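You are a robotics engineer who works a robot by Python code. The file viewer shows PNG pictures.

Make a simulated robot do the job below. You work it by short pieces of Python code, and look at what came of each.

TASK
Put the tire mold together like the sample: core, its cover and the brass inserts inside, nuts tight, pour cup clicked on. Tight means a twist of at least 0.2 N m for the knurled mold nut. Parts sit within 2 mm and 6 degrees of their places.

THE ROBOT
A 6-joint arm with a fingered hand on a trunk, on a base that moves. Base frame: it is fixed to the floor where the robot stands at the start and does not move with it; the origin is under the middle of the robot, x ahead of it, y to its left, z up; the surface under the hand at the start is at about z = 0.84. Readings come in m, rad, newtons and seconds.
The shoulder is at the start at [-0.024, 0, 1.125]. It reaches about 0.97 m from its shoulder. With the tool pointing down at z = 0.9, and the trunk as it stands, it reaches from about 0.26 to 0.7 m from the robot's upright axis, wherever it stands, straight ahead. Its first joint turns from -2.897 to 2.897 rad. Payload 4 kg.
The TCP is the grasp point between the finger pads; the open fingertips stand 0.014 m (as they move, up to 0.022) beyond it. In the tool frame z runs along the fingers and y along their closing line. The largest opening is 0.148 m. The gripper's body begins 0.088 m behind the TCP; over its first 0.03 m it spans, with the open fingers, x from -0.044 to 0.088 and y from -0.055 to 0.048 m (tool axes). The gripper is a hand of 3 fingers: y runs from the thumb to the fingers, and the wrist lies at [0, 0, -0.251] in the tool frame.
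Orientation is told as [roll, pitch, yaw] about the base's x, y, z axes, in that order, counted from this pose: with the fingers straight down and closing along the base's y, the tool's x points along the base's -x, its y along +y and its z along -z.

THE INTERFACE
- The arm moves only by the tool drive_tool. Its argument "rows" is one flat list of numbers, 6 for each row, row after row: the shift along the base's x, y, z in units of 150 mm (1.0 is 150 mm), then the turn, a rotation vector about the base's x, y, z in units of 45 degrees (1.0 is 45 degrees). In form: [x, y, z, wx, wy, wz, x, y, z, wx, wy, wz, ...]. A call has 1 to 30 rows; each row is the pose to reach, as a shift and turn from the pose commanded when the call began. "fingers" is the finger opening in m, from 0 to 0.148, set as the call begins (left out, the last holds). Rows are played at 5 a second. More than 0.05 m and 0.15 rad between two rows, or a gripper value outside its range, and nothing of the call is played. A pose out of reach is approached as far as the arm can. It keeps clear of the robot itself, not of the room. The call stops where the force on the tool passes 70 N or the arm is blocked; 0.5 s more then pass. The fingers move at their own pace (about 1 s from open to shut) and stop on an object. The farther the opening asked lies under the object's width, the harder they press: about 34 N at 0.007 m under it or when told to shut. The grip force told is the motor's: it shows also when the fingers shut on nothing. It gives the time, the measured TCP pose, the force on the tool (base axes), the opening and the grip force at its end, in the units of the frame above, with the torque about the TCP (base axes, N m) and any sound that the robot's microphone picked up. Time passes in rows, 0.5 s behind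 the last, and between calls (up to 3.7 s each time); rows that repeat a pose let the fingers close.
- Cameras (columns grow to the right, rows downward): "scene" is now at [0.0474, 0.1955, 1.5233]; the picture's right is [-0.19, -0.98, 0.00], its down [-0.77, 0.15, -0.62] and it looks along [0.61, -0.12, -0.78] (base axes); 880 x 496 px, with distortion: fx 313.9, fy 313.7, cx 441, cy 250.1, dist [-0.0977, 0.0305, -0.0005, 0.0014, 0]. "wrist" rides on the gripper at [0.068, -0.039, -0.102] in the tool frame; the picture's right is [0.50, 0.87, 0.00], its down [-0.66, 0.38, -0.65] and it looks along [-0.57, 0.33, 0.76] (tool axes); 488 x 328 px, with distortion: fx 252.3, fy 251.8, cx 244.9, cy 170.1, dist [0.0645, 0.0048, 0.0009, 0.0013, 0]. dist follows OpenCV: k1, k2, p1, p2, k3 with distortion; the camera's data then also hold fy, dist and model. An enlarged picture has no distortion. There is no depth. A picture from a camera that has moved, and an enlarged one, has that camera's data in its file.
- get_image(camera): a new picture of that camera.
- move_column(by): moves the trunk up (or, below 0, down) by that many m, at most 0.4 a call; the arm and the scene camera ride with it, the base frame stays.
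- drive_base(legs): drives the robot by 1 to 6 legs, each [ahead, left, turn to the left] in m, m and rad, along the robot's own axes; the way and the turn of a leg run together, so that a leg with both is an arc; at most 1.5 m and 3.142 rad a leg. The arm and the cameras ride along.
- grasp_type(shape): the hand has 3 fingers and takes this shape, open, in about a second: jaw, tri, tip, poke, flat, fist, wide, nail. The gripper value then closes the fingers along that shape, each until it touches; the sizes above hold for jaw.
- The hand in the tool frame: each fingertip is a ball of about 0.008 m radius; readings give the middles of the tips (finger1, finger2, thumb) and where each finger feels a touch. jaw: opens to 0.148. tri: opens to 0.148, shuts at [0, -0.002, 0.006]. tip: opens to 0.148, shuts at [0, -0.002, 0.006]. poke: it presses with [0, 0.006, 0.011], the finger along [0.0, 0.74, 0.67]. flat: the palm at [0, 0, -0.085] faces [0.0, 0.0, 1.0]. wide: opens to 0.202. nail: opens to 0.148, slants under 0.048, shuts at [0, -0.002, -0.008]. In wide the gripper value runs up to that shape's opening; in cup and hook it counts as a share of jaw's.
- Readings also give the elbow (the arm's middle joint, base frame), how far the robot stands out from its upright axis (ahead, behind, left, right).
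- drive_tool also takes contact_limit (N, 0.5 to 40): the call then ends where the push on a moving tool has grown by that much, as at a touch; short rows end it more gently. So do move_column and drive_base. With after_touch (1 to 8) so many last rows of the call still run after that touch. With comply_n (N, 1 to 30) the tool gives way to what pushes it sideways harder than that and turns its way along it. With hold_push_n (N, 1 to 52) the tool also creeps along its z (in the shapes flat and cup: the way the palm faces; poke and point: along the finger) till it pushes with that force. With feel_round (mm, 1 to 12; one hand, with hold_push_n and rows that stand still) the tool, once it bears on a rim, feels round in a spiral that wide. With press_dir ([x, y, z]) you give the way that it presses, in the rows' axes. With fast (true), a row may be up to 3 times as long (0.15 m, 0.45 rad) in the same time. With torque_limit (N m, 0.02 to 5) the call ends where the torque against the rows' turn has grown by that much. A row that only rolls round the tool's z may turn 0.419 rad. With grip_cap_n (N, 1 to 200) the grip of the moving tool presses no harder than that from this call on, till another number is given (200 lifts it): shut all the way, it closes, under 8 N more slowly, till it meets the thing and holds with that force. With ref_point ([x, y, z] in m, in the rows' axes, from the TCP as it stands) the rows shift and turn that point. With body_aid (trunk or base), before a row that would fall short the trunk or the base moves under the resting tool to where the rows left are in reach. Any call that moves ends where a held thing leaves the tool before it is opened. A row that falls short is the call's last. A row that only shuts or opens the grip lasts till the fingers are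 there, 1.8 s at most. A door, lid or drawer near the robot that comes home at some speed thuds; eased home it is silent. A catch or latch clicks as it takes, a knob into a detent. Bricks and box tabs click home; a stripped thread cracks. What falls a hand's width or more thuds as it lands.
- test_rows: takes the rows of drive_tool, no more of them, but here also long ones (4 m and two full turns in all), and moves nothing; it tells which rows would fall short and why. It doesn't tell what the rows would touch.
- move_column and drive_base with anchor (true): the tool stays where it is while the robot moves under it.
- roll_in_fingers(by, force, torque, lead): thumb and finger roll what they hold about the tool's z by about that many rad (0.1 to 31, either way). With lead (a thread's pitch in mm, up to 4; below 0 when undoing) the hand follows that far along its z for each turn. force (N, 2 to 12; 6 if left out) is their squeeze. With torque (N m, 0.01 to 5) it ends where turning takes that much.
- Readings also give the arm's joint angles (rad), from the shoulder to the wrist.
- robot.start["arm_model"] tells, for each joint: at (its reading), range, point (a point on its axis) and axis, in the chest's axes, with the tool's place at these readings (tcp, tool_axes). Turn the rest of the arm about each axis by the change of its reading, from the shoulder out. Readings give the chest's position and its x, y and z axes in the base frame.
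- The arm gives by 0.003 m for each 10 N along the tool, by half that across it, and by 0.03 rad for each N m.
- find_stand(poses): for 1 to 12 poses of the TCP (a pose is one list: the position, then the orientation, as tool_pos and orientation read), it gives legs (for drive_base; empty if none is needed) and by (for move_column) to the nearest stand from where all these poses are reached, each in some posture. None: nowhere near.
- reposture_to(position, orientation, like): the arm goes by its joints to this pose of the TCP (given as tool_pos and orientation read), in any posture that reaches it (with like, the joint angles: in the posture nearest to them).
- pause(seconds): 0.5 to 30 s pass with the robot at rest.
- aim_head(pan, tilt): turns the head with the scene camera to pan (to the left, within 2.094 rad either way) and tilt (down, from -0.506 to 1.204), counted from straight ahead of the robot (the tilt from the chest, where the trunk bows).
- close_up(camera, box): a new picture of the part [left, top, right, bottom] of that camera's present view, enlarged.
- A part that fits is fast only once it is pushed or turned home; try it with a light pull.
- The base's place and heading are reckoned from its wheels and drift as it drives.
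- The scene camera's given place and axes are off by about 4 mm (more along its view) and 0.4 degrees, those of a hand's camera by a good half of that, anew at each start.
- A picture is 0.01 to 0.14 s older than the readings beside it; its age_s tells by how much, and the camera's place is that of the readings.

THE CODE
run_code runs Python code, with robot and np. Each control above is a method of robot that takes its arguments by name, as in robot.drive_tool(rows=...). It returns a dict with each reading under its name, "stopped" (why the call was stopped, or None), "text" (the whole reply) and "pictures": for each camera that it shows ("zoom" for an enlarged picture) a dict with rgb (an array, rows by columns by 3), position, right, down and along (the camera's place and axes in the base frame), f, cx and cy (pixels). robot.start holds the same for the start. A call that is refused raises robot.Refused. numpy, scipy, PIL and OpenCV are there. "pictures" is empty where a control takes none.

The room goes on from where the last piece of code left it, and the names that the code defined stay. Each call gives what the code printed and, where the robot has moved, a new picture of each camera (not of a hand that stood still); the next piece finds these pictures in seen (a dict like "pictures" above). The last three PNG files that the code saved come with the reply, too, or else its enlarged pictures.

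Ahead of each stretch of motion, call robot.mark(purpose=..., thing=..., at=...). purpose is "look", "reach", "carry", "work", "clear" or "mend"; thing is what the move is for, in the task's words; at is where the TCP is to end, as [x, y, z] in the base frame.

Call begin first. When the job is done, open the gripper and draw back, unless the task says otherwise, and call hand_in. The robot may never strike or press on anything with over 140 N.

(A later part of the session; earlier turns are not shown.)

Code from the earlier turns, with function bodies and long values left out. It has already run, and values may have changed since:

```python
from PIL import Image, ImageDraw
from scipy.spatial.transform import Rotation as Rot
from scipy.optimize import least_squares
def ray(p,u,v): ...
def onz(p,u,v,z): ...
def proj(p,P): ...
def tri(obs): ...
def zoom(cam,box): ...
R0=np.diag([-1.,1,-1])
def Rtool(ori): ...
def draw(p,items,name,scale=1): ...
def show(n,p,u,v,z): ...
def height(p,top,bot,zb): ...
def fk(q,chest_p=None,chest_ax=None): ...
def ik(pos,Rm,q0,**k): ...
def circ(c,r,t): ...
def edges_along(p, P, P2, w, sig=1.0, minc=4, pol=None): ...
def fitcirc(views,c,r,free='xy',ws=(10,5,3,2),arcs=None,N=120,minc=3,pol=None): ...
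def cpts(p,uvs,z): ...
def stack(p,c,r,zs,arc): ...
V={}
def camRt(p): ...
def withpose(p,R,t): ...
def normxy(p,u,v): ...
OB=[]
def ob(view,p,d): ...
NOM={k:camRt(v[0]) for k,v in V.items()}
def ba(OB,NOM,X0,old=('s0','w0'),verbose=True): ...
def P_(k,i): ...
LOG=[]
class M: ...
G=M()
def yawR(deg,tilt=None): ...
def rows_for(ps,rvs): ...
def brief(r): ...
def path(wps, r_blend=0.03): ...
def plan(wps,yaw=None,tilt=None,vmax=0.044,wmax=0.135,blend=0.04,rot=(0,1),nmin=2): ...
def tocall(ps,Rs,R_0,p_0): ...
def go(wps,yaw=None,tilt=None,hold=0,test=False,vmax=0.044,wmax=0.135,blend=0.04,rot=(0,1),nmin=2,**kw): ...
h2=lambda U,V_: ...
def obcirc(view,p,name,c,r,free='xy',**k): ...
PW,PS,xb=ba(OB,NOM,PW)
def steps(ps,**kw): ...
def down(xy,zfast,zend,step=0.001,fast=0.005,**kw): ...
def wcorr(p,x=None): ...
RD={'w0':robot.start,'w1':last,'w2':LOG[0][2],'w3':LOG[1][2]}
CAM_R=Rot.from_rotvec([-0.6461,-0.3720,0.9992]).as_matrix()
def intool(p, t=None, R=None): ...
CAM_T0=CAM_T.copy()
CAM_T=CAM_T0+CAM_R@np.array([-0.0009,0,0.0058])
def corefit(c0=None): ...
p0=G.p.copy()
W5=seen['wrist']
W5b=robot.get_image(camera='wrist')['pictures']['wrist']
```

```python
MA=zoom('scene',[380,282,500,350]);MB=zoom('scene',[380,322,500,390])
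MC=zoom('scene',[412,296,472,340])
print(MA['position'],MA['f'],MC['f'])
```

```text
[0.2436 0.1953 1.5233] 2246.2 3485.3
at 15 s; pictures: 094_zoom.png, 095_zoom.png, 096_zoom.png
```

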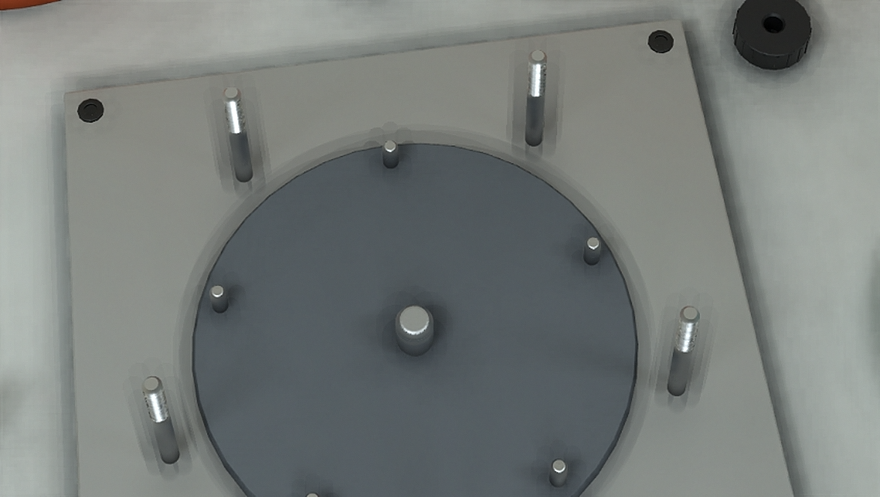

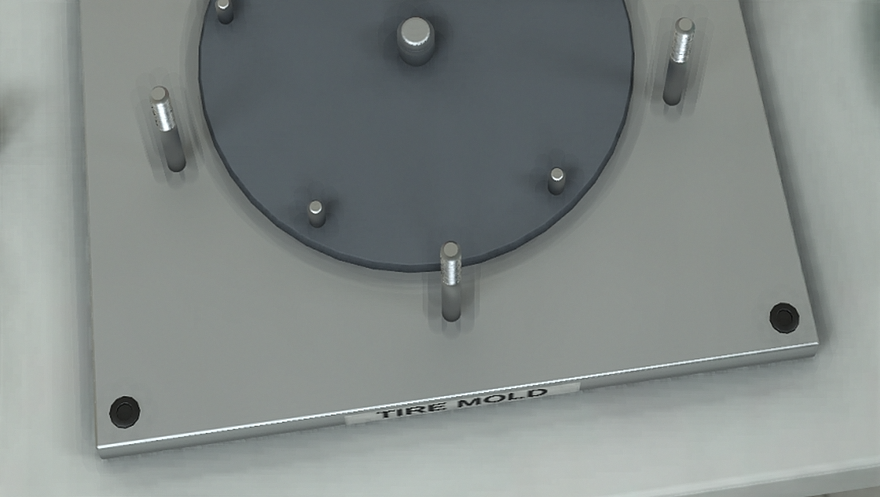

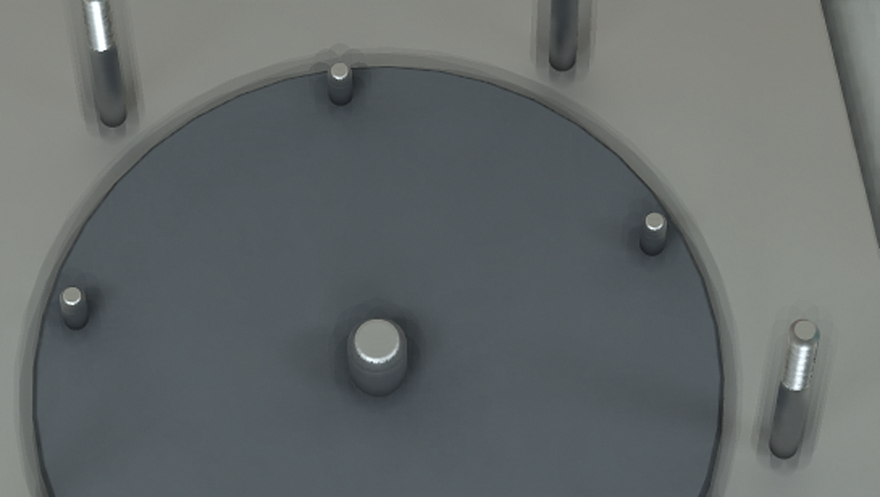

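```python
CH_P=[0.142,-0.0001,1.1299];CH_A=[[0.9912,-0.0014,-0.1322],[0.0014,1,0],[0.1322,-0.0002,0.9912]]
def fused(rd,pic=None):
    Rm=Rtool(rd['orientation']);ps=[np.array(rd['tool_pos'])];Rs=[Rm]
    p_,R_,_=fk(rd['joint angles'],rd['chest position'],rd['chest axes']);ps.append(p_-FKB);Rs.append(R_)
    if pic is not None:
        R,t=camRt(pic);Rt=R@CAM_R0.T;ps.append(t-Rt@CAM_T0);Rs.append(Rt)
    return np.mean(ps,0),Rot.from_matrix(np.array(Rs)).mean().as_matrix()
FKB=np.array([0.0006,-0.0003,0.0007]);CAM_R0=CAM_R.copy()
RD['w5']=G.last
for k in RD:
    tp,Rt=fused(RD[k],V[k][0]);NOM[k]=(Rt@CAM_R,tp+Rt@CAM_T)
ob('w3',V['w3'][3],dict(qBL=h2(426,246),nut4=h2(461,519),nut3=h2(771,648)))
ob('w5',V['w5'][1],dict(qBL=(217,78),nut4=(231,208),nut3=(366,270)));ob('w5',V['w5'][2],dict(qBR=(191,200)))
ob('s1',V['s1'][6],dict(qBR=(604,378)))
OB[:]=[o for o in OB if not(o[0]=='s1' and o[1] in('sTL','sTR','sBL','sBR','cpin','stTL','stTR','stR','stF','stL'))]
ob('s1',MA,dict(sTL=(90,110.5),sTR=(660.5,41),stTL=(231.5,93),stTR=(538,57),stR=(689.5,313),stL=(152,383),pT=(390,146.5),pR=(593.5,243),pL=(217,291.5),cpin=(414,318.5)))
ob('s1',MB,dict(sBL=(124,412),sBR=(784,318),stF=(450,249),pFL=(315.5,206.5),pFR=(557,174)))
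def ba(OB,NOM,X0,old=('s0','w0'),zfix={},verbose=True,wsig=(.0008,.0008,.0012)):
    views=sorted({o[0] for o in OB});names=sorted({o[1] for o in OB if len({q[0] for q in OB if q[1]==o[1]})>1})
    obs=[o for o in OB if o[1] in names]
    vi=np.array([views.index(o[0]) for o in obs]);pi=np.array([names.index(o[1]) for o in obs]);xy=np.array([o[2] for o in obs]);sg=np.array([o[3] for o in obs])
    nv=len(views)
    def poses(x):
        out={}
        for j,k in enumerate(views):
            R,t=NOM[k];m=x[0:6] if k[0]=='s' else x[6:12];d=x[15+6*j:21+6*j]
            t=t+R@m[:3]+d[:3];R=Rot.from_rotvec(d[3:]).as_matrix()@R@Rot.from_rotvec(m[3:]).as_matrix()
            if k in old:
                Q=Rot.from_rotvec([0,0,x[14]]).as_matrix();t=Q@t+[x[12],x[13],0];R=Q@R
            out[k]=(R,t)
        return out
    sig=np.r_[[.004,.004,.008],[.005]*3,wsig,[.003]*3,[.005,.003,.004],np.tile([.0006]*3+[.001]*3,nv)]
    def f(x):
        ps=poses(x);Rs=np.array([ps[k][0] for k in views]);ts=np.array([ps[k][1] for k in views]);P=x[15+6*nv:].reshape(-1,3)
        C=np.einsum('nij,ni->nj',Rs[vi],P[pi]-ts[vi]);e=(C[:,:2]/C[:,2:]-xy)/sg[:,None]
        e=e/np.sqrt(np.sqrt(1+(e/2)**2))
        lev=[]
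        for grp in (('sTL','sTR','sBL','sBR','qBL','qTL','qBR'),('nut1','nut2','nut3','nut4','nut5'),('seg1','seg2','seg3','seg4','seg5'),('insA','insB','insC','insD','insE'),('stTL','stTR','stR','stF','stL'),('pT','pL','pR','pFL','pFR')):
            z=np.array([P[names.index(n),2] for n in grp if n in names]);lev+=list((z-z.mean())/0.0001)
        return np.r_[e.ravel(),x[:15+6*nv]/sig,[(P[names.index(n),2]-z)/s for n,(z,s) in zfix.items()],lev]
    x0=np.r_[np.zeros(15+6*nv),np.array([X0.get(n,[.55,-.2,.86]) for n in names]).ravel()]
    r=least_squares(f,x0,x_scale=1e-3)
    cov=np.linalg.inv(r.jac.T@r.jac);sd=np.sqrt(np.diag(cov))
    P=dict(zip(names,r.x[15+6*nv:].reshape(-1,3)))
    if verbose:
        print('scene mount',r.x[:6],sd[:6]);print('wrist mount',r.x[6:12],sd[6:12]);print('odo',r.x[12:15],'rms',np.sqrt(np.mean(r.fun[:2*len(obs)]**2)))
        for j,k in enumerate(views): print(k,r.x[15+6*j:21+6*j])
        print('pt sd',sd[15+6*nv:].reshape(-1,3).mean(0))
        e=r.fun[:2*len(obs)].reshape(-1,2)
        print('outliers',[(o[0],o[1],np.round(x,1)) for o,x in zip(obs,e) if np.abs(x).max()>2])
    return P,poses(r.x),r.x
PW,PS,xb=ba(OB,NOM,PW,zfix={'hub':(0.855,0.0005)})
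for k,v in PW.items(): print(k,v)
def moldpts(m):
    cx,cy,yaw,z0,rs,hs,rp,hp,hc,a=m;o={}
    pol=lambda r,t,z:np.array([cx+r*np.cos(yaw+np.radians(t)),cy+r*np.sin(yaw+np.radians(t)),z0+z])
    for n,t in dict(stTL=36,stL=108,stF=180,stR=252,stTR=324).items(): o[n]=pol(rs,t,hs)
    for n,t in dict(pT=0,pL=72,pFL=144,pFR=216,pR=288).items(): o[n]=pol(rp,t,hp)
    for n,t in dict(sTL=45,sBL=135,sBR=225,sTR=315).items(): o[n]=pol(a*2**.5,t,0.0007)
    o['cpin']=pol(0,0,hc);return o
rr=least_squares(lambda m:np.concatenate([(v-PW[k])*1e3 for k,v in moldpts(m).items()]),[.54,.155,-.05,.85,.0825,.053,.0615,.013,.016,.099])
MOLD=rr.x;print(MOLD,np.degrees(MOLD[2]),np.abs(rr.fun).max())
```

```text
scene mount [-0.0039  0.0045  0.0029 -0.0022 -0.0025 -0.0017] [0.002  0.0018 0.0021 0.002  0.0026 0.0022]
wrist mount [-0.0002 -0.0001  0.0003 -0.0023 -0.0021 -0.0004] [0.0008 0.0007 0.001  0.0017 0.0022 0.0019]
odo [-0.0007 -0.0002  0.0009] rms 0.42972249723995204
s0 [-0.0001  0.     -0.0002  0.0001  0.0002  0.0001]
s1 [ 0.0001  0.0001  0.0001 -0.0001 -0.0001  0.    ]
w0 [ 0.0001 -0.     -0.0002 -0.0002  0.     -0.0002]
w1 [-0.0001  0.      0.0001  0.0001 -0.     -0.    ]
w2 [ 0.0001 -0.0003  0.0007  0.0004 -0.0008 -0.0001]
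w3 [-0.0001 -0.0002 -0.0005 -0.0003  0.0003 -0.    ]
w5 [ 0.      0.0004 -0.0002  0.0001  0.0001  0.0002]
pt sd [0.0015 0.0014 0.0008]
outliers []
cpin [0.5393 0.1543 0.8678]
hub [ 0.4739 -0.2178  0.8551]
insA [0.5393 0.2971 0.8677]
insB [0.6731 0.0404 0.8677]
insC [ 0.6685 -0.0049  0.8677]
insD [ 0.7511 -0.012   0.8677]
insE [ 0.7318 -0.3882  0.8677]
nut1 [0.7363 0.1451 0.8528]
nut2 [0.6885 0.1443 0.8528]
nut3 [0.6314 0.0111 0.8528]
nut4 [ 0.6158 -0.0661  0.8528]
nut5 [ 0.5589 -0.3796  0.8528]
pFL [0.4897 0.1938 0.8657]
pFR [0.486  0.1201 0.8657]
pL [0.561  0.213  0.8657]
pR [0.5552 0.0935 0.8657]
pT [0.6012 0.151  0.8657]
qBL [ 0.5571 -0.118   0.8515]
qBR [ 0.5471 -0.3153  0.8515]
qTL [ 0.7533 -0.1285  0.8515]
sBL [0.4455 0.2576 0.8515]
sBR [0.4355 0.0613 0.8515]
sTL [0.6418 0.2473 0.8515]
sTR [0.6322 0.051  0.8515]
seg1 [0.7139 0.2315 0.872 ]
seg2 [0.7077 0.0591 0.872 ]
seg3 [ 0.7016 -0.0611  0.872 ]
seg4 [ 0.6538 -0.387   0.872 ]
seg5 [ 0.4694 -0.3591  0.872 ]
stF [0.4563 0.1589 0.9038]
stL [0.5177 0.2342 0.9038]
stR [0.5097 0.077  0.9038]
stTL [0.6082 0.1994 0.9038]
stTR [0.6032 0.1022 0.9038]
[ 0.5388  0.1543 -0.0515  0.8508  0.0827  0.053   0.0628  0.0149  0.017   0.0983] -2.9498547838566287 0.4731844283067943
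at 15 s; pictures: none, as the robot has not moved
```

```python
G.p=fused(G.last,W5)[0]
MC0=MOLD[:2]
r=go([[G.p[0],G.p[1],0.955],[MC0[0],MC0[1],0.955],[MC0[0],MC0[1],0.893]],vmax=0.036,blend=0.045,hold=1)
```

```text
t 19.5 pos [0.5395, 0.1555, 0.8924] ori [0.0, 0.003, -0.002] F [-0.8, 0.2, -1.3] T [0.0, -0.03, -0.01] gap 0.0178 grip 9.5 stop None
    fingertips: [[0.0156, 0.0097, 0.006], [-0.0127, 0.0083, 0.005], [-0.0003, -0.0162, 0.0064]] | touch: [[0.0127, 0.0052, 0.0055], [-0.0091, 0.0063, 0.0057], [0.0011, -0.0108, 0.0063]] | joint angles: [-0.407, 0.377, 0.0, 2.183, -0.117, 0.463, -1.063] | joints allow a turn about the tool's z of: [4.014, -1.92]
    cmd [0.5388 0.1543 0.893 ] 0 n 20 meas-cmd mm [ 0.7  1.2 -0.6]
at 20 s; pictures: scene, wrist
```

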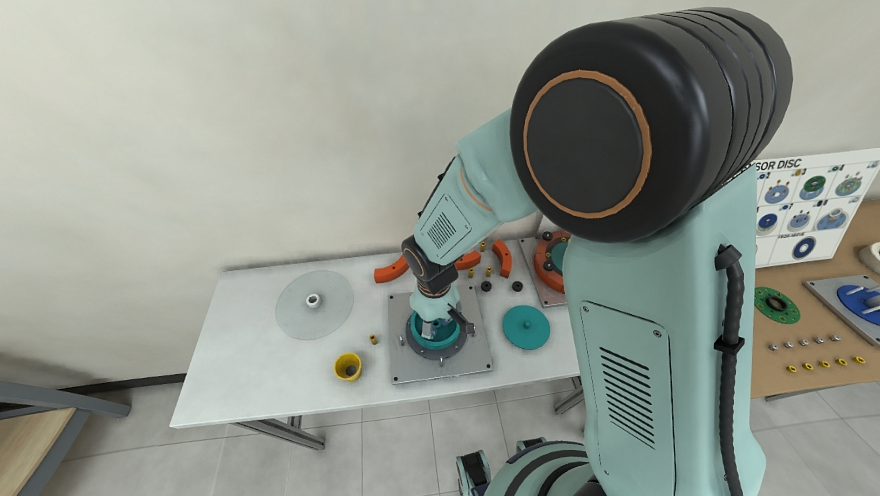

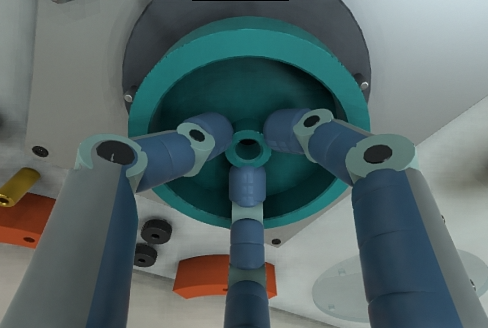

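```python
CAM_R=CAM_R0@Rot.from_rotvec(xb[9:12]).as_matrix();CAM_T=CAM_T+CAM_R0@xb[6:9]
MP=moldpts(MOLD)
def wpose(rd=None,pic=None):
    rd=rd or G.last;tp,Rt=fused(rd,pic);return Rt@CAM_R,tp+Rt@CAM_T
def zoom_at(cam_pic,P,half=45,cam='wrist'):
    u,v=proj(cam_pic,P)[0];H,W=cam_pic['rgb'].shape[:2];hw=half;hh=half*H/W
    u=np.clip(u,hw,W-hw);v=np.clip(v,hh,H-hh)
    return zoom(cam,[u-hw,v-hh,u+hw,v+hh])
W=seen['wrist'];Rc,tc=wpose(pic=W);Wc=withpose(W,Rc,tc)
zs=[withpose(zoom_at(Wc,MP[k]),Rc,tc) for k in ('pR','pFL','sTR','sTL')]
def mosaic(pics,items,name,cols=2,scale=1):
    ims=[]
    for p,it in zip(pics,items):
        draw(p,it,'/tmp/_t.png',scale);ims.append(Image.open('/tmp/_t.png').copy())
    w=max(i.width for i in ims);h=max(i.height for i in ims);rows=(len(ims)+cols-1)//cols
    out=Image.new('RGB',(w*cols,h*rows))
    for j,i in enumerate(ims): out.paste(i,((j%cols)*w,(j//cols)*h))
    out.save(name)
it=[('circ',v,{'p':0.0017,'s':0.0048,'c':.0043}[k[0]] if k[:2]!='st' else 0.002) for k,v in MP.items()]+[('circ',[*MOLD[:2],MOLD[3]+.003],0.0705)]
mosaic(zs,[it]*4,'a.png')
draw(Wc,it,'b.png',2)
```

```text
at 20 s; pictures: _t.png, a.png, b.png
```

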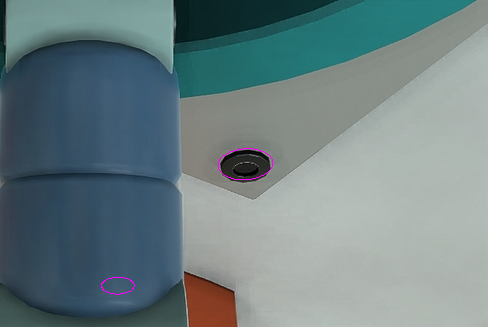

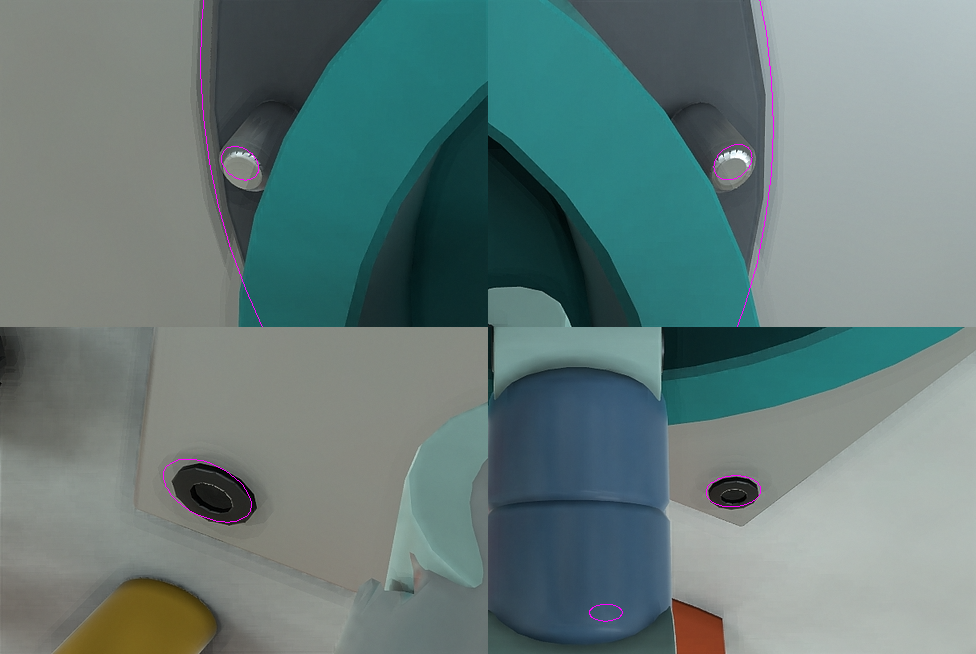

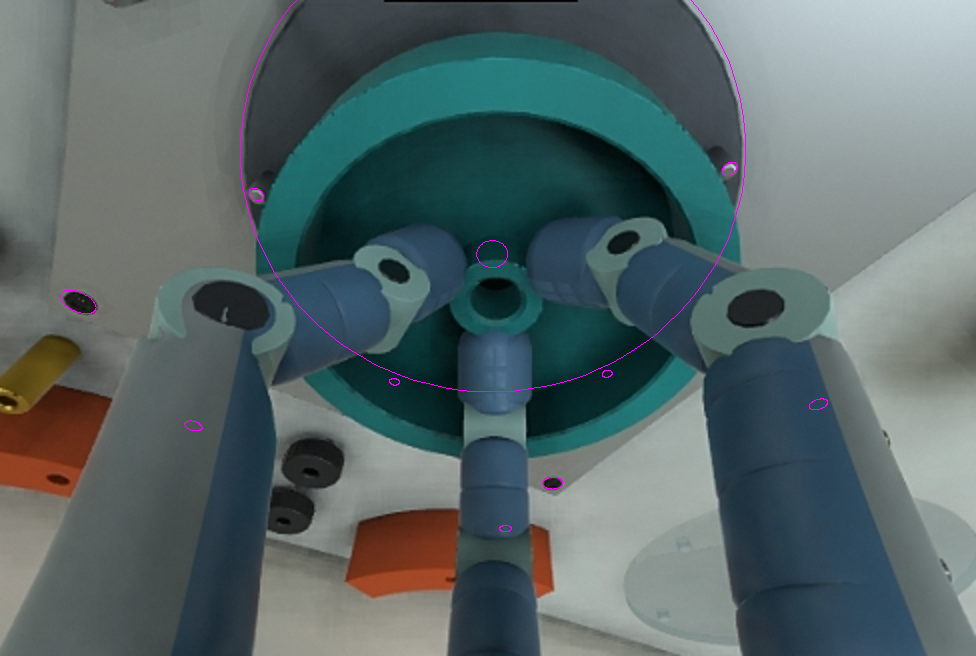

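```python
def pnp(obs,Rc,tc,st_=0.001,sr=0.0015,spx=1.0,verbose=True):
    xy=np.array([normxy(p,*uv) for p,uv,X in obs]);X=np.array([o[2] for o in obs]);fs=np.array([o[0]['f'] for o in obs])
    def f(x):
        R=Rot.from_rotvec(x[3:]).as_matrix()@Rc;C=(X-(tc+x[:3]))@R
        return np.r_[((C[:,:2]/C[:,2:]-xy)*fs[:,None]/spx).ravel(),x[:3]/st_,x[3:]/sr]
    r=least_squares(f,np.zeros(6),x_scale=1e-3)
    if verbose: print('pnp d',np.round(r.x*1e3,2),'res',np.round(r.fun[:-6]*spx,1))
    return Rot.from_rotvec(r.x[3:]).as_matrix()@Rc,tc+r.x[:3]
def fitrigid(items,c,ws=(5,3,2),free=(0,1,2,3,4),minc=1.5,tilt0=(0,0),N=150,stilt=0.05):
    # items: (pic,dz,r,arcs); returns centre, tilt (rotvec xy)
    x=np.r_[c,tilt0].astype(float);free=list(free)
    def pts_(x,dz,r,t): return x[:3]+circ([0,0,dz],r,t)@Rot.from_rotvec([x[3],x[4],0]).as_matrix().T
    for w in ws:
        obs=[]
        for p,dz,r,a in items:
            a=a or [(0,360)];t=np.concatenate([np.radians(np.linspace(a0,a1,max(4,int(N*(a1-a0)/360)),endpoint=False)) for a0,a1 in a])
            e,n,ok=edges_along(p,pts_(x,dz,r,t),pts_(x,dz,r,t+1e-3),w,minc=minc);obs.append((p,dz,r,t[ok],e[ok],n[ok]))
        def f(y):
            z=x.copy();z[free]=y
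            return np.concatenate([((proj(p,pts_(z,dz,r,t))-e)*n).sum(1) for p,dz,r,t,e,n in obs if len(t)]+[z[3:]/stilt])
        res=least_squares(f,x[free],loss='cauchy',f_scale=max(0.6,w/5),x_scale=1e-3);x[free]=res.x
    lines=lambda pic:[('line',pts_(x,dz,r,np.linspace(0,2*np.pi,90))) for p,dz,r,a in items]
    return x,float(np.median(np.abs(res.fun))),len(res.fun),lines(None)
R2,t2=pnp([(zs[0],(240,165),MP['pR']),(zs[1],(247,165),MP['pFL']),(zs[2],(212,170),MP['sTR']),(zs[3],(247,168),MP['sTL'])],Rc,tc)
pa=withpose(zoom('wrist',[110,5,380,240]),R2,t2);pb=withpose(zoom('wrist',[200,115,296,180]),R2,t2)
tcp=t2-R2@CAM_R.T@CAM_T;print('tcp by picture',tcp)
A=[(165,255),(-35,10),(50,100),(130,165),(255,290)]
x,e,n,ln=fitrigid([(pa,0,0.055,A),(pa,-0.0222,0.055,[(180,240)]),(pb,-0.0069,0.0119,[(180,240),(-20,10),(50,80)])],tcp+[0,0,0.0037])
print(x,np.degrees(x[3:]),e,n)
ax=Rot.from_rotvec([x[3],x[4],0]).apply([0,0,1]);bot=x[:3]-0.0222*ax;print('bottom centre',bot,'offset to pin mm',(MOLD[:2]-bot[:2])*1e3)
mosaic([pa,pb],[ln,ln],'a.png',scale=1)
```

```text
pnp d [-0.09  0.15 -0.2  -1.69  0.65 -1.89] res [ 1.2  2.2 -0.3 -0.5 -1.7 -2.   0.8 -0.4]
tcp by picture [0.5391 0.1555 0.8917]
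[ 0.5396  0.1557  0.8943  0.0123 -0.0105] [ 0.7043 -0.6008] 0.20970188726912253 173
bottom centre [0.5398 0.1559 0.8721] offset to pin mm [-0.9689 -1.633 ]
at 20 s; pictures: _t.png, a.png
```

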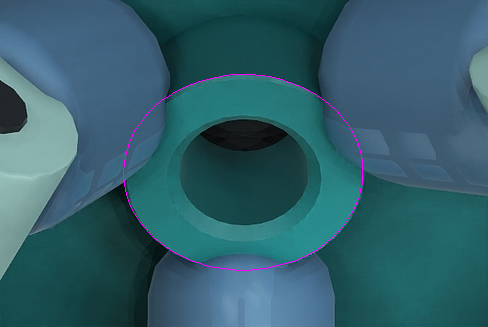

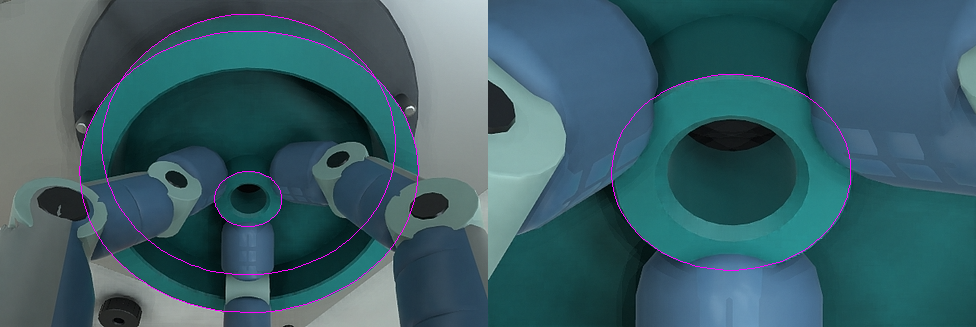

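```python
def render(p,items,scale=1):
    im=Image.fromarray(np.array(p['rgb']).astype(np.uint8)).convert('RGB')
    if scale!=1: im=im.resize((int(im.width*scale),int(im.height*scale)),Image.BICUBIC)
    d=ImageDraw.Draw(im)
    for it in items:
        kind=it[0];col=(255,0,255)
        if kind=='ball':
            c=np.array(it[1]);o=np.array(p['position']);n=(c-o)/np.linalg.norm(c-o);a=np.cross(n,[0,0,1.]);a/=np.linalg.norm(a);b=np.cross(n,a)
            t=np.linspace(0,2*np.pi,60);P=c+it[2]*(np.outer(np.cos(t),a)+np.outer(np.sin(t),b))
        elif kind=='circ':
            t=np.linspace(0,2*np.pi,90);P=np.array(it[1])+it[2]*np.c_[np.cos(t),np.sin(t),0*t]
        elif kind=='line': P=np.array(it[1])
        if ((P-p['position'])@np.array(p['along'])).min()<0.01: continue
        uv=(proj(p,P)+0.5)*scale-0.5
        if np.abs(uv).max()>2e4: continue
        d.line([tuple(x) for x in uv],fill=col,width=1)
    return im
def draw(p,items,name,scale=1): render(p,items,scale).save(name)
def mosaic(pics,items,name,cols=2,scale=1):
    ims=[render(p,it,scale) for p,it in zip(pics,items)]
    w=max(i.width for i in ims);h=max(i.height for i in ims);rows=(len(ims)+cols-1)//cols
    out=Image.new('RGB',(w*cols,h*rows))
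    for j,i in enumerate(ims): out.paste(i,((j%cols)*w,(j//cols)*h))
    out.save(name)
p0=G.p.copy();d=np.array([-0.001,-0.0016,0])
ps=[p0+d*0.7+[0,0,-0.001],p0+d+[0,0,-0.002]]+[p0+d+[0,0,-z] for z in (0.0035,0.005,0.007,0.009,0.0115,0.014,0.016,0.017,0.018,0.0188,0.0196,0.0204,0.0212,0.022)]
r=steps(ps,contact_limit=3.0)
```

```text
resync
t 22.8 pos [0.5393, 0.1544, 0.8749] ori [-0.002, 0.001, -0.002] F [-0.1, 0.4, -0.2] T [-0.06, 0.01, -0.02] gap 0.0188 grip 9.8 stop stopped in row 14: the force on the tool changed by as much as was asked; the commanded pose now lies on the row's line, as far along as the tool got
    fingertips: [[0.0154, 0.0089, 0.0067], [-0.0141, 0.0082, 0.0055], [-0.0001, -0.0172, 0.0065]] | touch: [[0.0114, 0.0051, 0.0067], [-0.0093, 0.0049, 0.0055], [0.0009, -0.0121, 0.0059]] | joint angles: [-0.403, 0.419, 0.0, 2.187, -0.131, 0.419, -1.051] | joints allow a turn about the tool's z of: [4.014, -1.92] | stopped in row 14: the force on the tool changed by as much as was asked; the commanded pose now lies on the row's line, as far along as the tool got
    cmd [0.5393 0.1544 0.8749] 0 meas-cmd mm [0. 0. 0.]
at 23 s; pictures: scene, wrist
```

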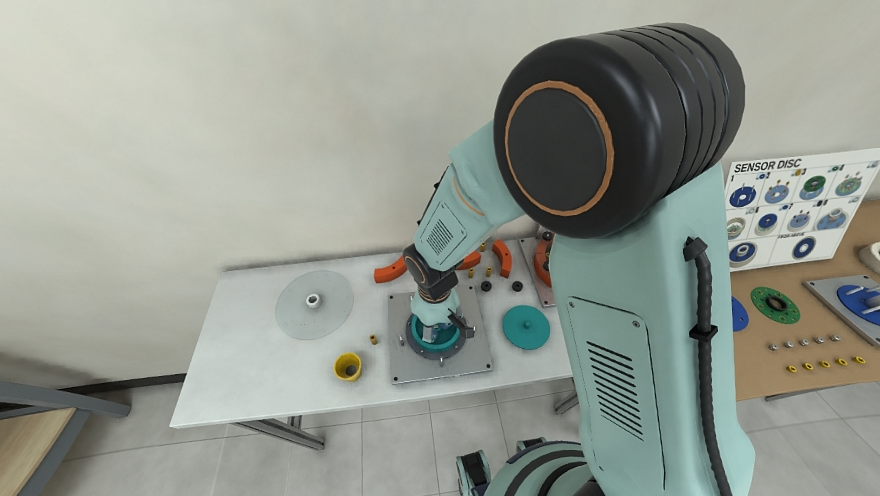

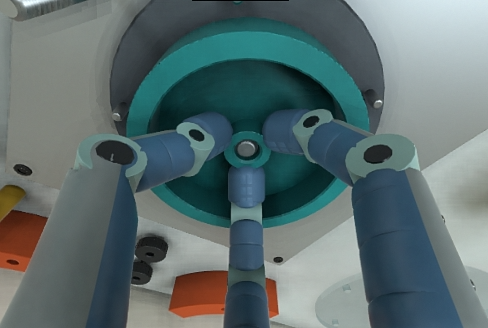

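```python
b=[P_('s0',7),P_('s1',5),P_('w0',3)]
x=fitcirc(b,[0.508,-0.052,0.849],0.055,'xyzr',ws=(10,6,3,2),arcs=[[(-100,50)],[(-110,40)],[(-50,100)]]);print('cover',x);coverT=x[0]
for p in b:
    print('knobtop',fitcirc(p,coverT[:3]+[0,0,.013],0.005,'zr',ws=(5,3,2),minc=0.5),'base',fitcirc(p,coverT[:3],0.007,'zr',ws=(4,2),minc=0.5,arcs=[[(110,220)]]))
pw=P_('w3',3)
it=[('circ',coverT[:3],coverT[3]),('circ',coverT[:3]-[0,0,.003],coverT[3]),('circ',[*coverT[:2],0.8405],0.045)]
draw(pw,it,'a.png',2)
im=render(b[2],[],1).crop((232,115,312,195)).resize((640,640),Image.BICUBIC);im.save('b.png')
im=render(b[0],[],1).crop((366,185,446,265)).resize((640,640),Image.BICUBIC);im.save('c.png')
```

```text
cover (array([ 0.5087, -0.051 ,  0.8481,  0.0551]), 0.2064953118481641, 150)
knobtop (array([ 0.5087, -0.051 ,  0.8617,  0.005 ]), 0.29134314037753417, 115) base (array([ 0.5087, -0.051 ,  0.8479,  0.0069]), 0.05051054208345569, 36)
knobtop (array([ 0.5087, -0.051 ,  0.8622,  0.0048]), 0.289309931811646, 110) base (array([ 0.5087, -0.051 ,  0.8481,  0.0069]), 0.0723584686730494, 36)
knobtop (array([ 0.5087, -0.051 ,  0.862 ,  0.005 ]), 0.2997860552779546, 120) base (array([ 0.5087, -0.051 ,  0.8495,  0.0075]), 0.07449509562878916, 32)
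at 23 s; pictures: a.png, b.png, c.png
```

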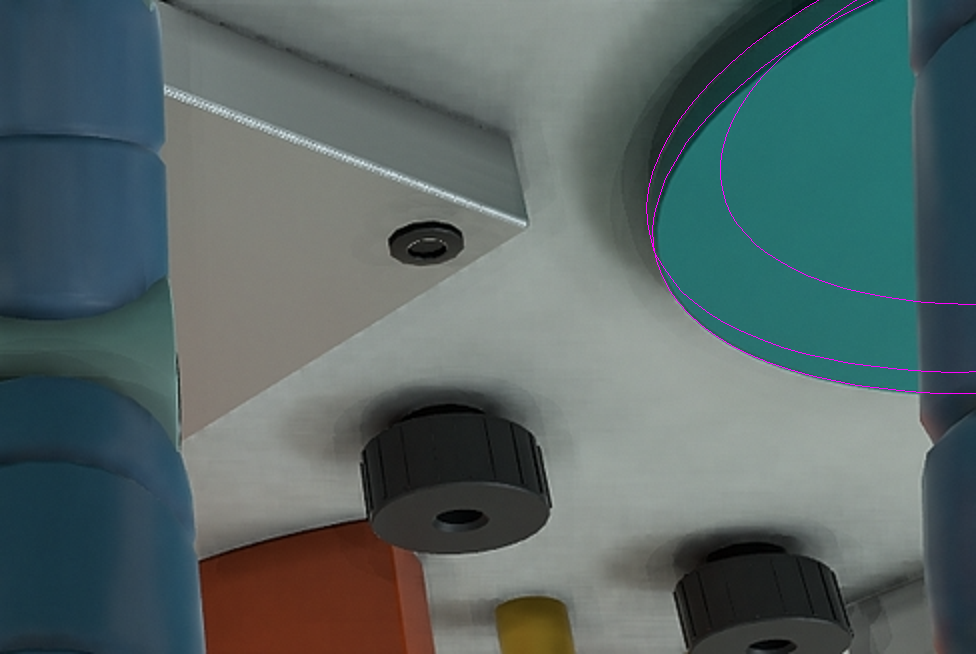

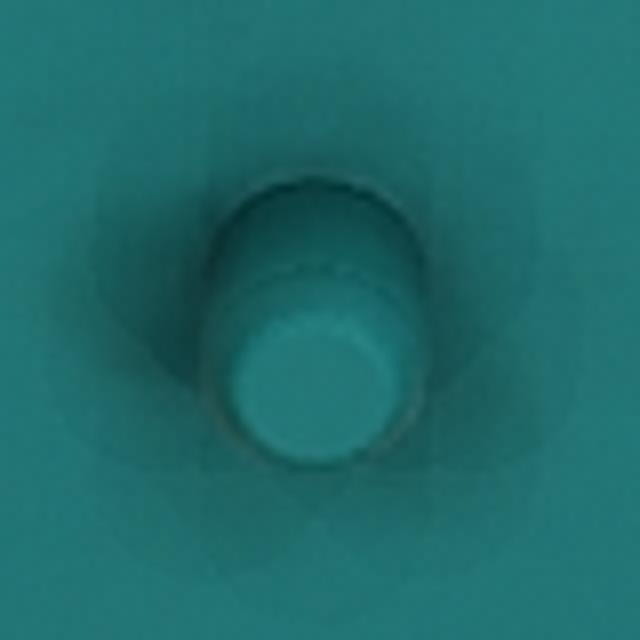

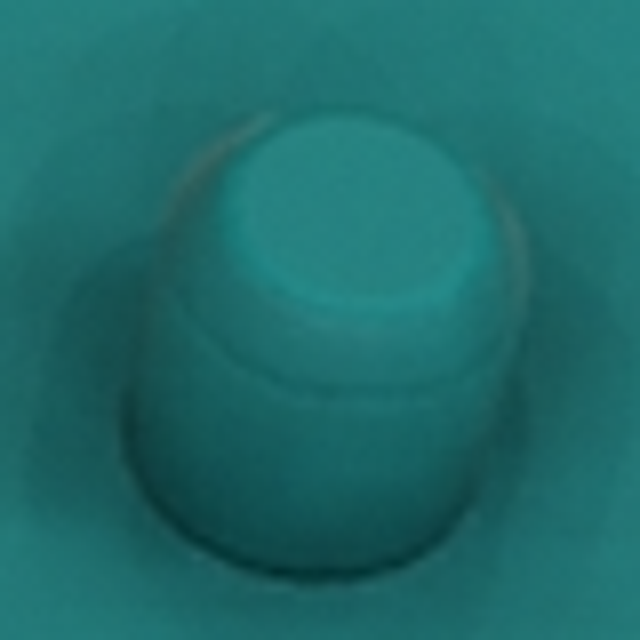

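```python
def go(wps,yaw=None,tilt=None,hold=0,pre=0,test=False,vmax=0.044,wmax=0.135,blend=0.04,rot=(0,1),nmin=2,lead=(),**kw):
    p0=G.p.copy();R_0=yawR(G.yaw,G.tilt)
    lead=[p0]*pre+[np.array(x,float) for x in lead]
    if lead: G.p=lead[-1]
    try: ps,Rs,y1,t1=plan(wps,yaw,tilt,vmax,wmax,blend,rot,nmin)
    finally: G.p=p0
    ps=lead+list(ps)+[ps[-1]]*hold;Rs=[R_0]*len(lead)+list(Rs)+[Rs[-1]]*hold
    assert len(ps)<=30,len(ps)
    rows=tocall(ps,Rs,R_0,p0)
    if test:
        print(len(ps),robot.test_rows(rows=rows)['text']);return
    r=robot.drive_tool(rows=rows,**kw)
    if r['stopped']:
        G.p=fused(r)[0];print('STOPPED, resync')
        if abs(y1-G.yaw)>1e-6: G.yaw+= (np.degrees(r['orientation'][2])-G.yaw+180)%360-180
    else: G.p=np.array(ps[-1]);G.yaw=y1;G.tilt=t1
    G.last=r;LOG.append((G.p.copy(),G.yaw,{k:v for k,v in r.items() if k!='pictures'}));brief(r);print('    cmd',G.p,round(G.yaw,2),'n',len(ps),'fused-cmd mm',np.round((fused(r)[0]-G.p)*1e3,1))
    return r
def steps(ps,**kw):
    ps=[np.array(p,float) for p in ps]
    rows=tocall(ps,[yawR(G.yaw,G.tilt)]*len(ps),yawR(G.yaw,G.tilt),G.p)
    r=robot.drive_tool(rows=rows,**kw)
    if r['stopped'] or 'hold_push_n' in kw:
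        G.p=np.r_[ps[-1][:2] if 'feel_round' not in kw else fused(r)[0][:2],fused(r)[0][2]];print('resync z')
    else: G.p=ps[-1]
    G.last=r;LOG.append((G.p.copy(),G.yaw,{k:v for k,v in r.items() if k!='pictures'}));brief(r);print('    cmd',G.p,round(G.yaw,2),'fused-cmd mm',np.round((fused(r)[0]-G.p)*1e3,1))
    return r
G.p=fused(G.last,seen['wrist'])[0];print(G.p)
robot.mark(purpose='reach',thing="core's cover",at=[0.5087,-0.051,0.864])
c=coverT[:2]
r=go([[*G.p[:2],0.94],[*c,0.94],[*c,0.869]],pre=2,fingers=0.026,blend=0.035,hold=1)
```

```text
[0.5391 0.1545 0.875 ]
t 26.1 pos [0.508, -0.0525, 0.8686] ori [0.0, 0.001, -0.002] F [-0.4, 0.4, -0.6] T [0.02, 0.0, -0.01] gap 0.0257 grip 0.1 stop None
    fingertips: [[0.0179, 0.0101, 0.0058], [-0.0181, 0.0094, 0.0062], [0.0002, -0.0209, 0.0067]] | joint angles: [0.152, 0.349, 0.0, 2.374, 0.072, 0.288, -1.791] | joints allow a turn about the tool's z of: [4.712, -1.222]
    cmd [ 0.5087 -0.051   0.869 ] 0 n 13 fused-cmd mm [-0.6 -1.  -0.5]
at 26 s; pictures: scene, wrist
```

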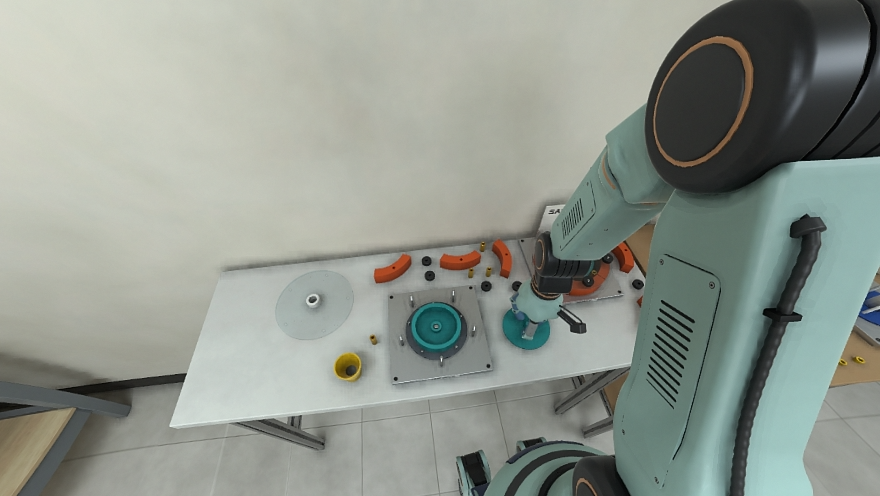

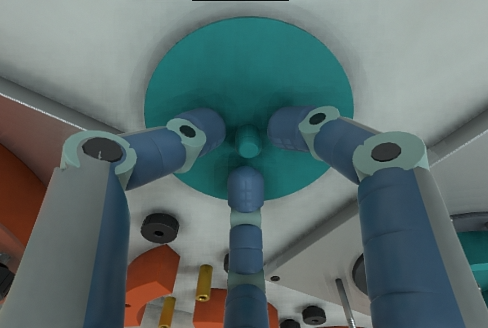

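```python
def intool(p): return withpose(p,R0@CAM_R,R0@CAM_T)
pa=intool(zoom('wrist',[120,5,380,215]));pb=intool(zoom('wrist',[200,115,296,180]))
x,e,n,ln=fitrigid([(pa,0,0.055,[(165,255),(-30,10),(50,95),(135,165),(255,285)]),(pb,0.014,0.005,None)],[0,0,-0.0205],ws=(8,5,3,2),free=(0,1,2));print(x,e,n)
mosaic([pa,pb],[ln,ln],'a.png')
cov_t=x
def scene_fix(p):
    R,t=camRt(p);return withpose(p,R@Rot.from_rotvec(xb[3:6]).as_matrix(),t+R@xb[0:3])
ps_=withpose(zoom('scene',[385,295,490,365]),*PS['s1'])
xr=fitcirc(ps_,[*MOLD[:2],0.876],0.055,'xy',ws=(6,3,2));print('core rim',xr,MOLD[:2])
draw(ps_,[('circ',[*MOLD[:2],MOLD[3]+0.0252],0.055)],'b.png')
```

```text
[ 0.0009  0.0006 -0.0199  0.      0.    ] 0.4496530565778911 202
core rim (array([0.539 , 0.1548, 0.876 , 0.055 ]), 0.3865179447547453, 120) [0.5388 0.1543]
at 26 s; pictures: a.png, b.png
```

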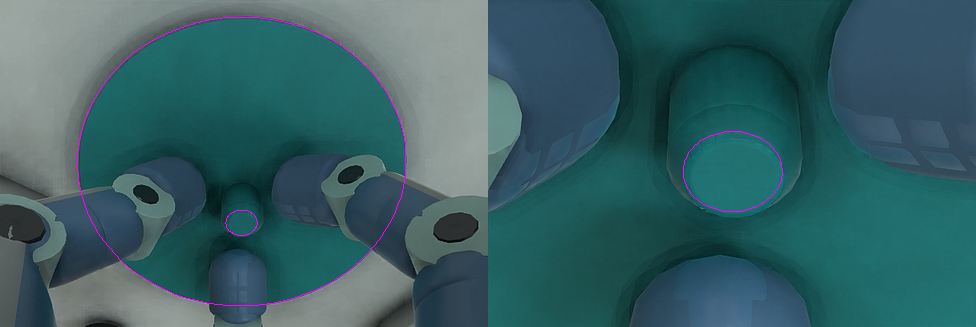

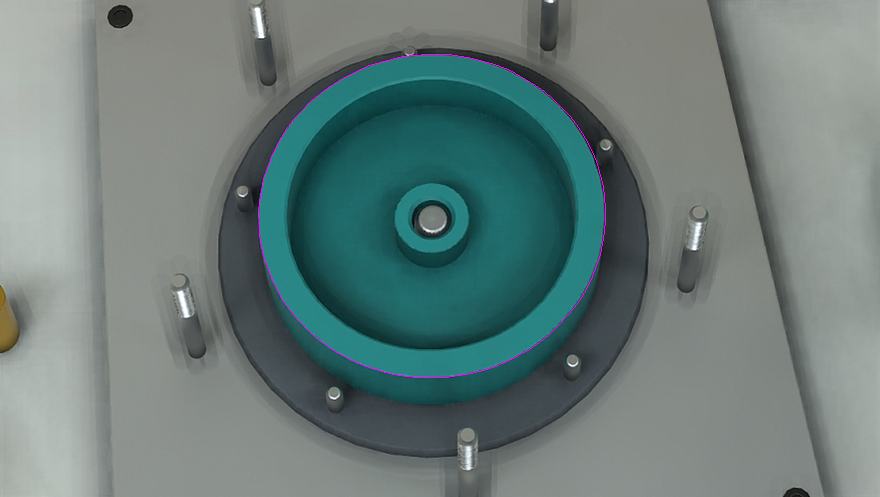

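```python
r=down(G.p[:2]+[0.0004,0.0003],G.p[2]-0.003,G.p[2]-0.0065,step=0.0006,fast=0.0015,contact_limit=2.0)
r=steps([G.p]*4,fingers=0.0,grip_cap_n=7)
```

```text
resync z
t 27.9 pos [0.5088, -0.0511, 0.8653] ori [0.0, 0.001, -0.002] F [-0.1, 1.0, 0.7] T [0.0, -0.03, 0.01] gap 0.0261 grip 0.0 stop stopped in row 6: the force on the tool changed by as much as was asked; the commanded pose now lies on the row's line, as far along as the tool got
    fingertips: [[0.0179, 0.0101, 0.0058], [-0.0181, 0.0094, 0.0062], [0.0002, -0.0209, 0.0067]] | joint angles: [0.148, 0.361, 0.0, 2.374, 0.072, 0.276, -1.787] | joints allow a turn about the tool's z of: [4.712, -1.222] | stopped in row 6: the force on the tool changed by as much as was asked; the commanded pose now lies on the row's line, as far along as the tool got
    cmd [ 0.5091 -0.0507  0.8648] 0 fused-cmd mm [-0.5 -0.   0. ]
t 29.2 pos [0.5087, -0.0512, 0.8653] ori [0.0, 0.001, -0.002] F [0.4, 0.5, 0.6] T [0.0, 0.07, -0.01] gap 0.0089 grip 6.9 stop None
    mean force: [-0.17, -0.36, 0.93] | fingertips: [[0.0113, 0.0069, 0.0061], [-0.011, 0.0056, 0.0065], [-0.0007, -0.0123, 0.0055]] | touch: [[0.0068, 0.0038, 0.0069], [-0.0057, 0.004, 0.006], [0.0008, -0.0056, 0.0059]] | joint angles: [0.148, 0.361, 0.0, 2.374, 0.072, 0.278, -1.787] | joints allow a turn about the tool's z of: [4.712, -1.222]
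    cmd [ 0.5091 -0.0507  0.8648] 0 fused-cmd mm [-0.8  0.   0. ]
at 29 s; pictures: scene, wrist
```

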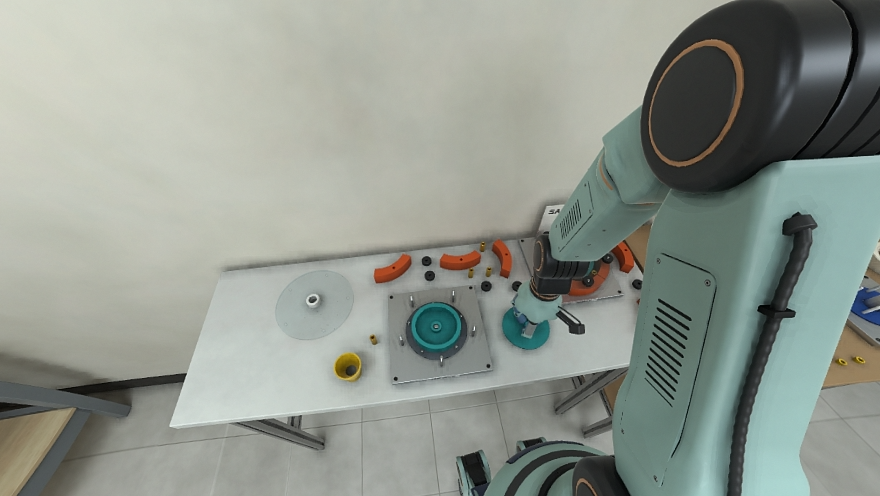

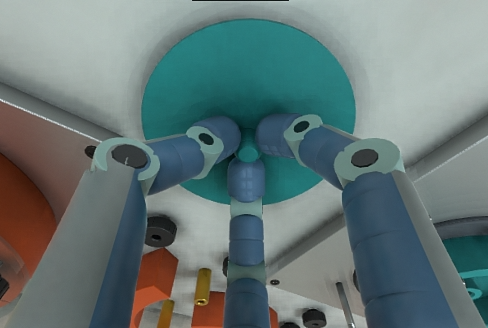

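```python
robot.mark(purpose='carry',thing="core's cover",at=[0.539,0.1546,0.895])
p0=G.p.copy();c=np.array([0.5386,0.1538])
r=go([[*G.p[:2],0.952],[*c,0.952],[*c,0.905]],lead=[p0+[0,0,0.003]],vmax=0.036,blend=0.04,hold=1,grip_cap_n=10)
W=seen['wrist'] if False else robot.get_image(camera='wrist')['pictures']['wrist']
Rc,tc=wpose(pic=W);Wc=withpose(W,Rc,tc)
zs=[withpose(zoom_at(Wc,MP[k]),Rc,tc) for k in ('pR','pFL','sTR','sTL')]
it=[('circ',v,{'p':0.0017,'s':0.0045,'c':.0043}[k[0]] if k[:2]!='st' else 0.002) for k,v in MP.items()]+[('circ',[0.539,0.1547,0.876],0.055)]
mosaic(zs,[it]*4,'a.png')
```

```text
t 32.3 pos [0.5368, 0.153, 0.9049] ori [0.0, 0.001, -0.002] F [-0.4, -0.7, -1.0] T [0.02, 0.0, 0.02] gap 0.0088 grip 9.9 stop None
    fingertips: [[0.0113, 0.0069, 0.0061], [-0.0117, 0.0062, 0.0052], [-0.0001, -0.011, 0.0057]] | touch: [[0.0068, 0.0039, 0.0064], [-0.006, 0.0047, 0.005], [0.0001, -0.0062, 0.0059]] | joint angles: [-0.403, 0.342, 0.0, 2.192, -0.112, 0.489, -1.072] | joints allow a turn about the tool's z of: [4.014, -1.92]
    cmd [0.5386 0.1538 0.905 ] 0 n 14 fused-cmd mm [-1.7 -1.1 -0.4]
at 32 s; pictures: scene, wrist, a.png
```

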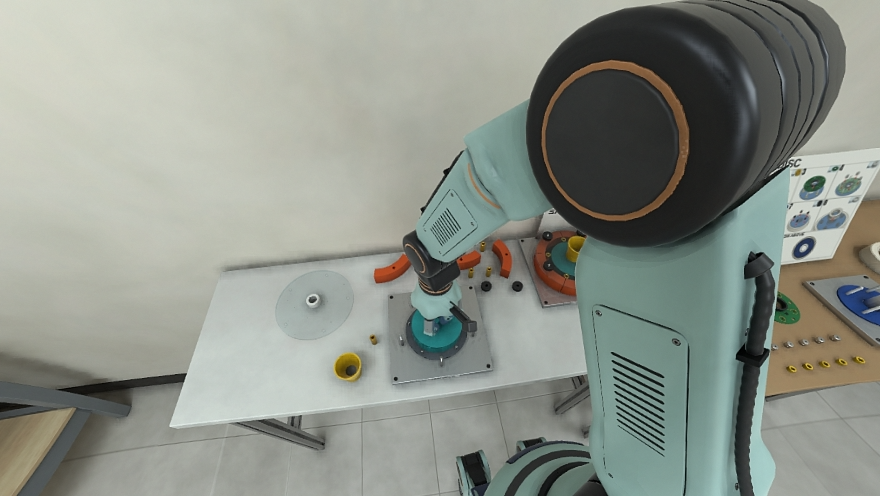

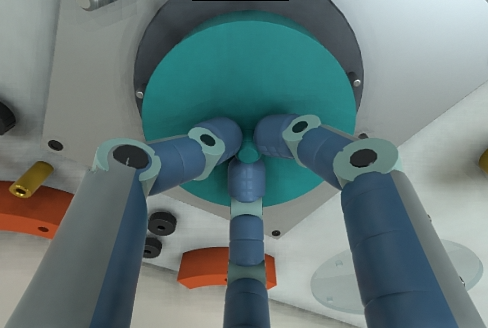

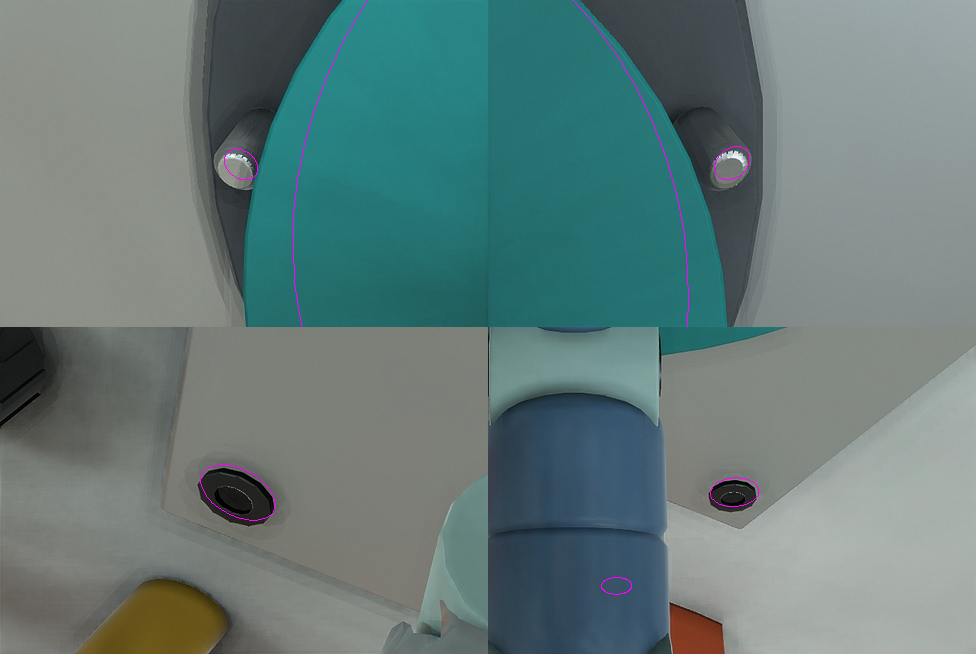

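```python
PNPOBS=[]
o=[(zs[0],(234,169),MP['pR']),(zs[1],(243,168),MP['pFL']),(zs[2],(235,171),MP['sTR']),(zs[3],(246,170),MP['sTL'])]
R2,t2=pnp(o,Rc,tc)
pa=withpose(zoom('wrist',[120,5,380,225]),R2,t2);pb=withpose(zoom('wrist',[200,115,296,180]),R2,t2)
tcp=t2-R2@CAM_R.T@CAM_T;print('tcp by picture',tcp)
x,e,n,ln=fitrigid([(pa,0,0.055,[(165,255),(-25,10),(50,90),(135,165),(255,285)])],tcp+[0,0,-0.0163],ws=(5,3,2),minc=1)
print(x,np.degrees(x[3:]),e,n)
x0,e,n,ln0=fitrigid([(pa,0,0.055,[(165,255),(-25,10),(50,90),(135,165),(255,285)])],tcp+[0,0,-0.0163],ws=(5,3,2),minc=1,free=(0,1,2))
print(x0,e,n)
ax=Rot.from_rotvec([x[3],x[4],0]).apply([0,0,1])
kn=[('circ',x[:3]+ax*0.014,0.005),('circ',x[:3],0.007)]
cb=fitcirc(pa,[0.539,0.1547,0.8538],0.055,'xy',arcs=[[(170,250)]],ws=(4,2));print('core foot',cb)
mosaic([pa,pb],[ln+[('circ',cb[0][:3],0.055)],kn],'a.png')
```

```text
pnp d [-0.45  0.53 -0.83 -1.27 -0.56 -1.18] res [ 1.4  0.6 -0.3 -0.4 -1.2 -0.3 -0.1 -0.1]
tcp by picture [0.5364 0.1526 0.9036]
[ 0.5378  0.1534  0.8879  0.0079 -0.0068] [ 0.4542 -0.3882] 0.08393292073371465 91
[0.5377 0.1534 0.8883 0.     0.    ] 0.27860671858054925 91
core foot (array([0.5391, 0.155 , 0.8538, 0.055 ]), 0.23881274970886973, 25)
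at 32 s; pictures: a.png
```

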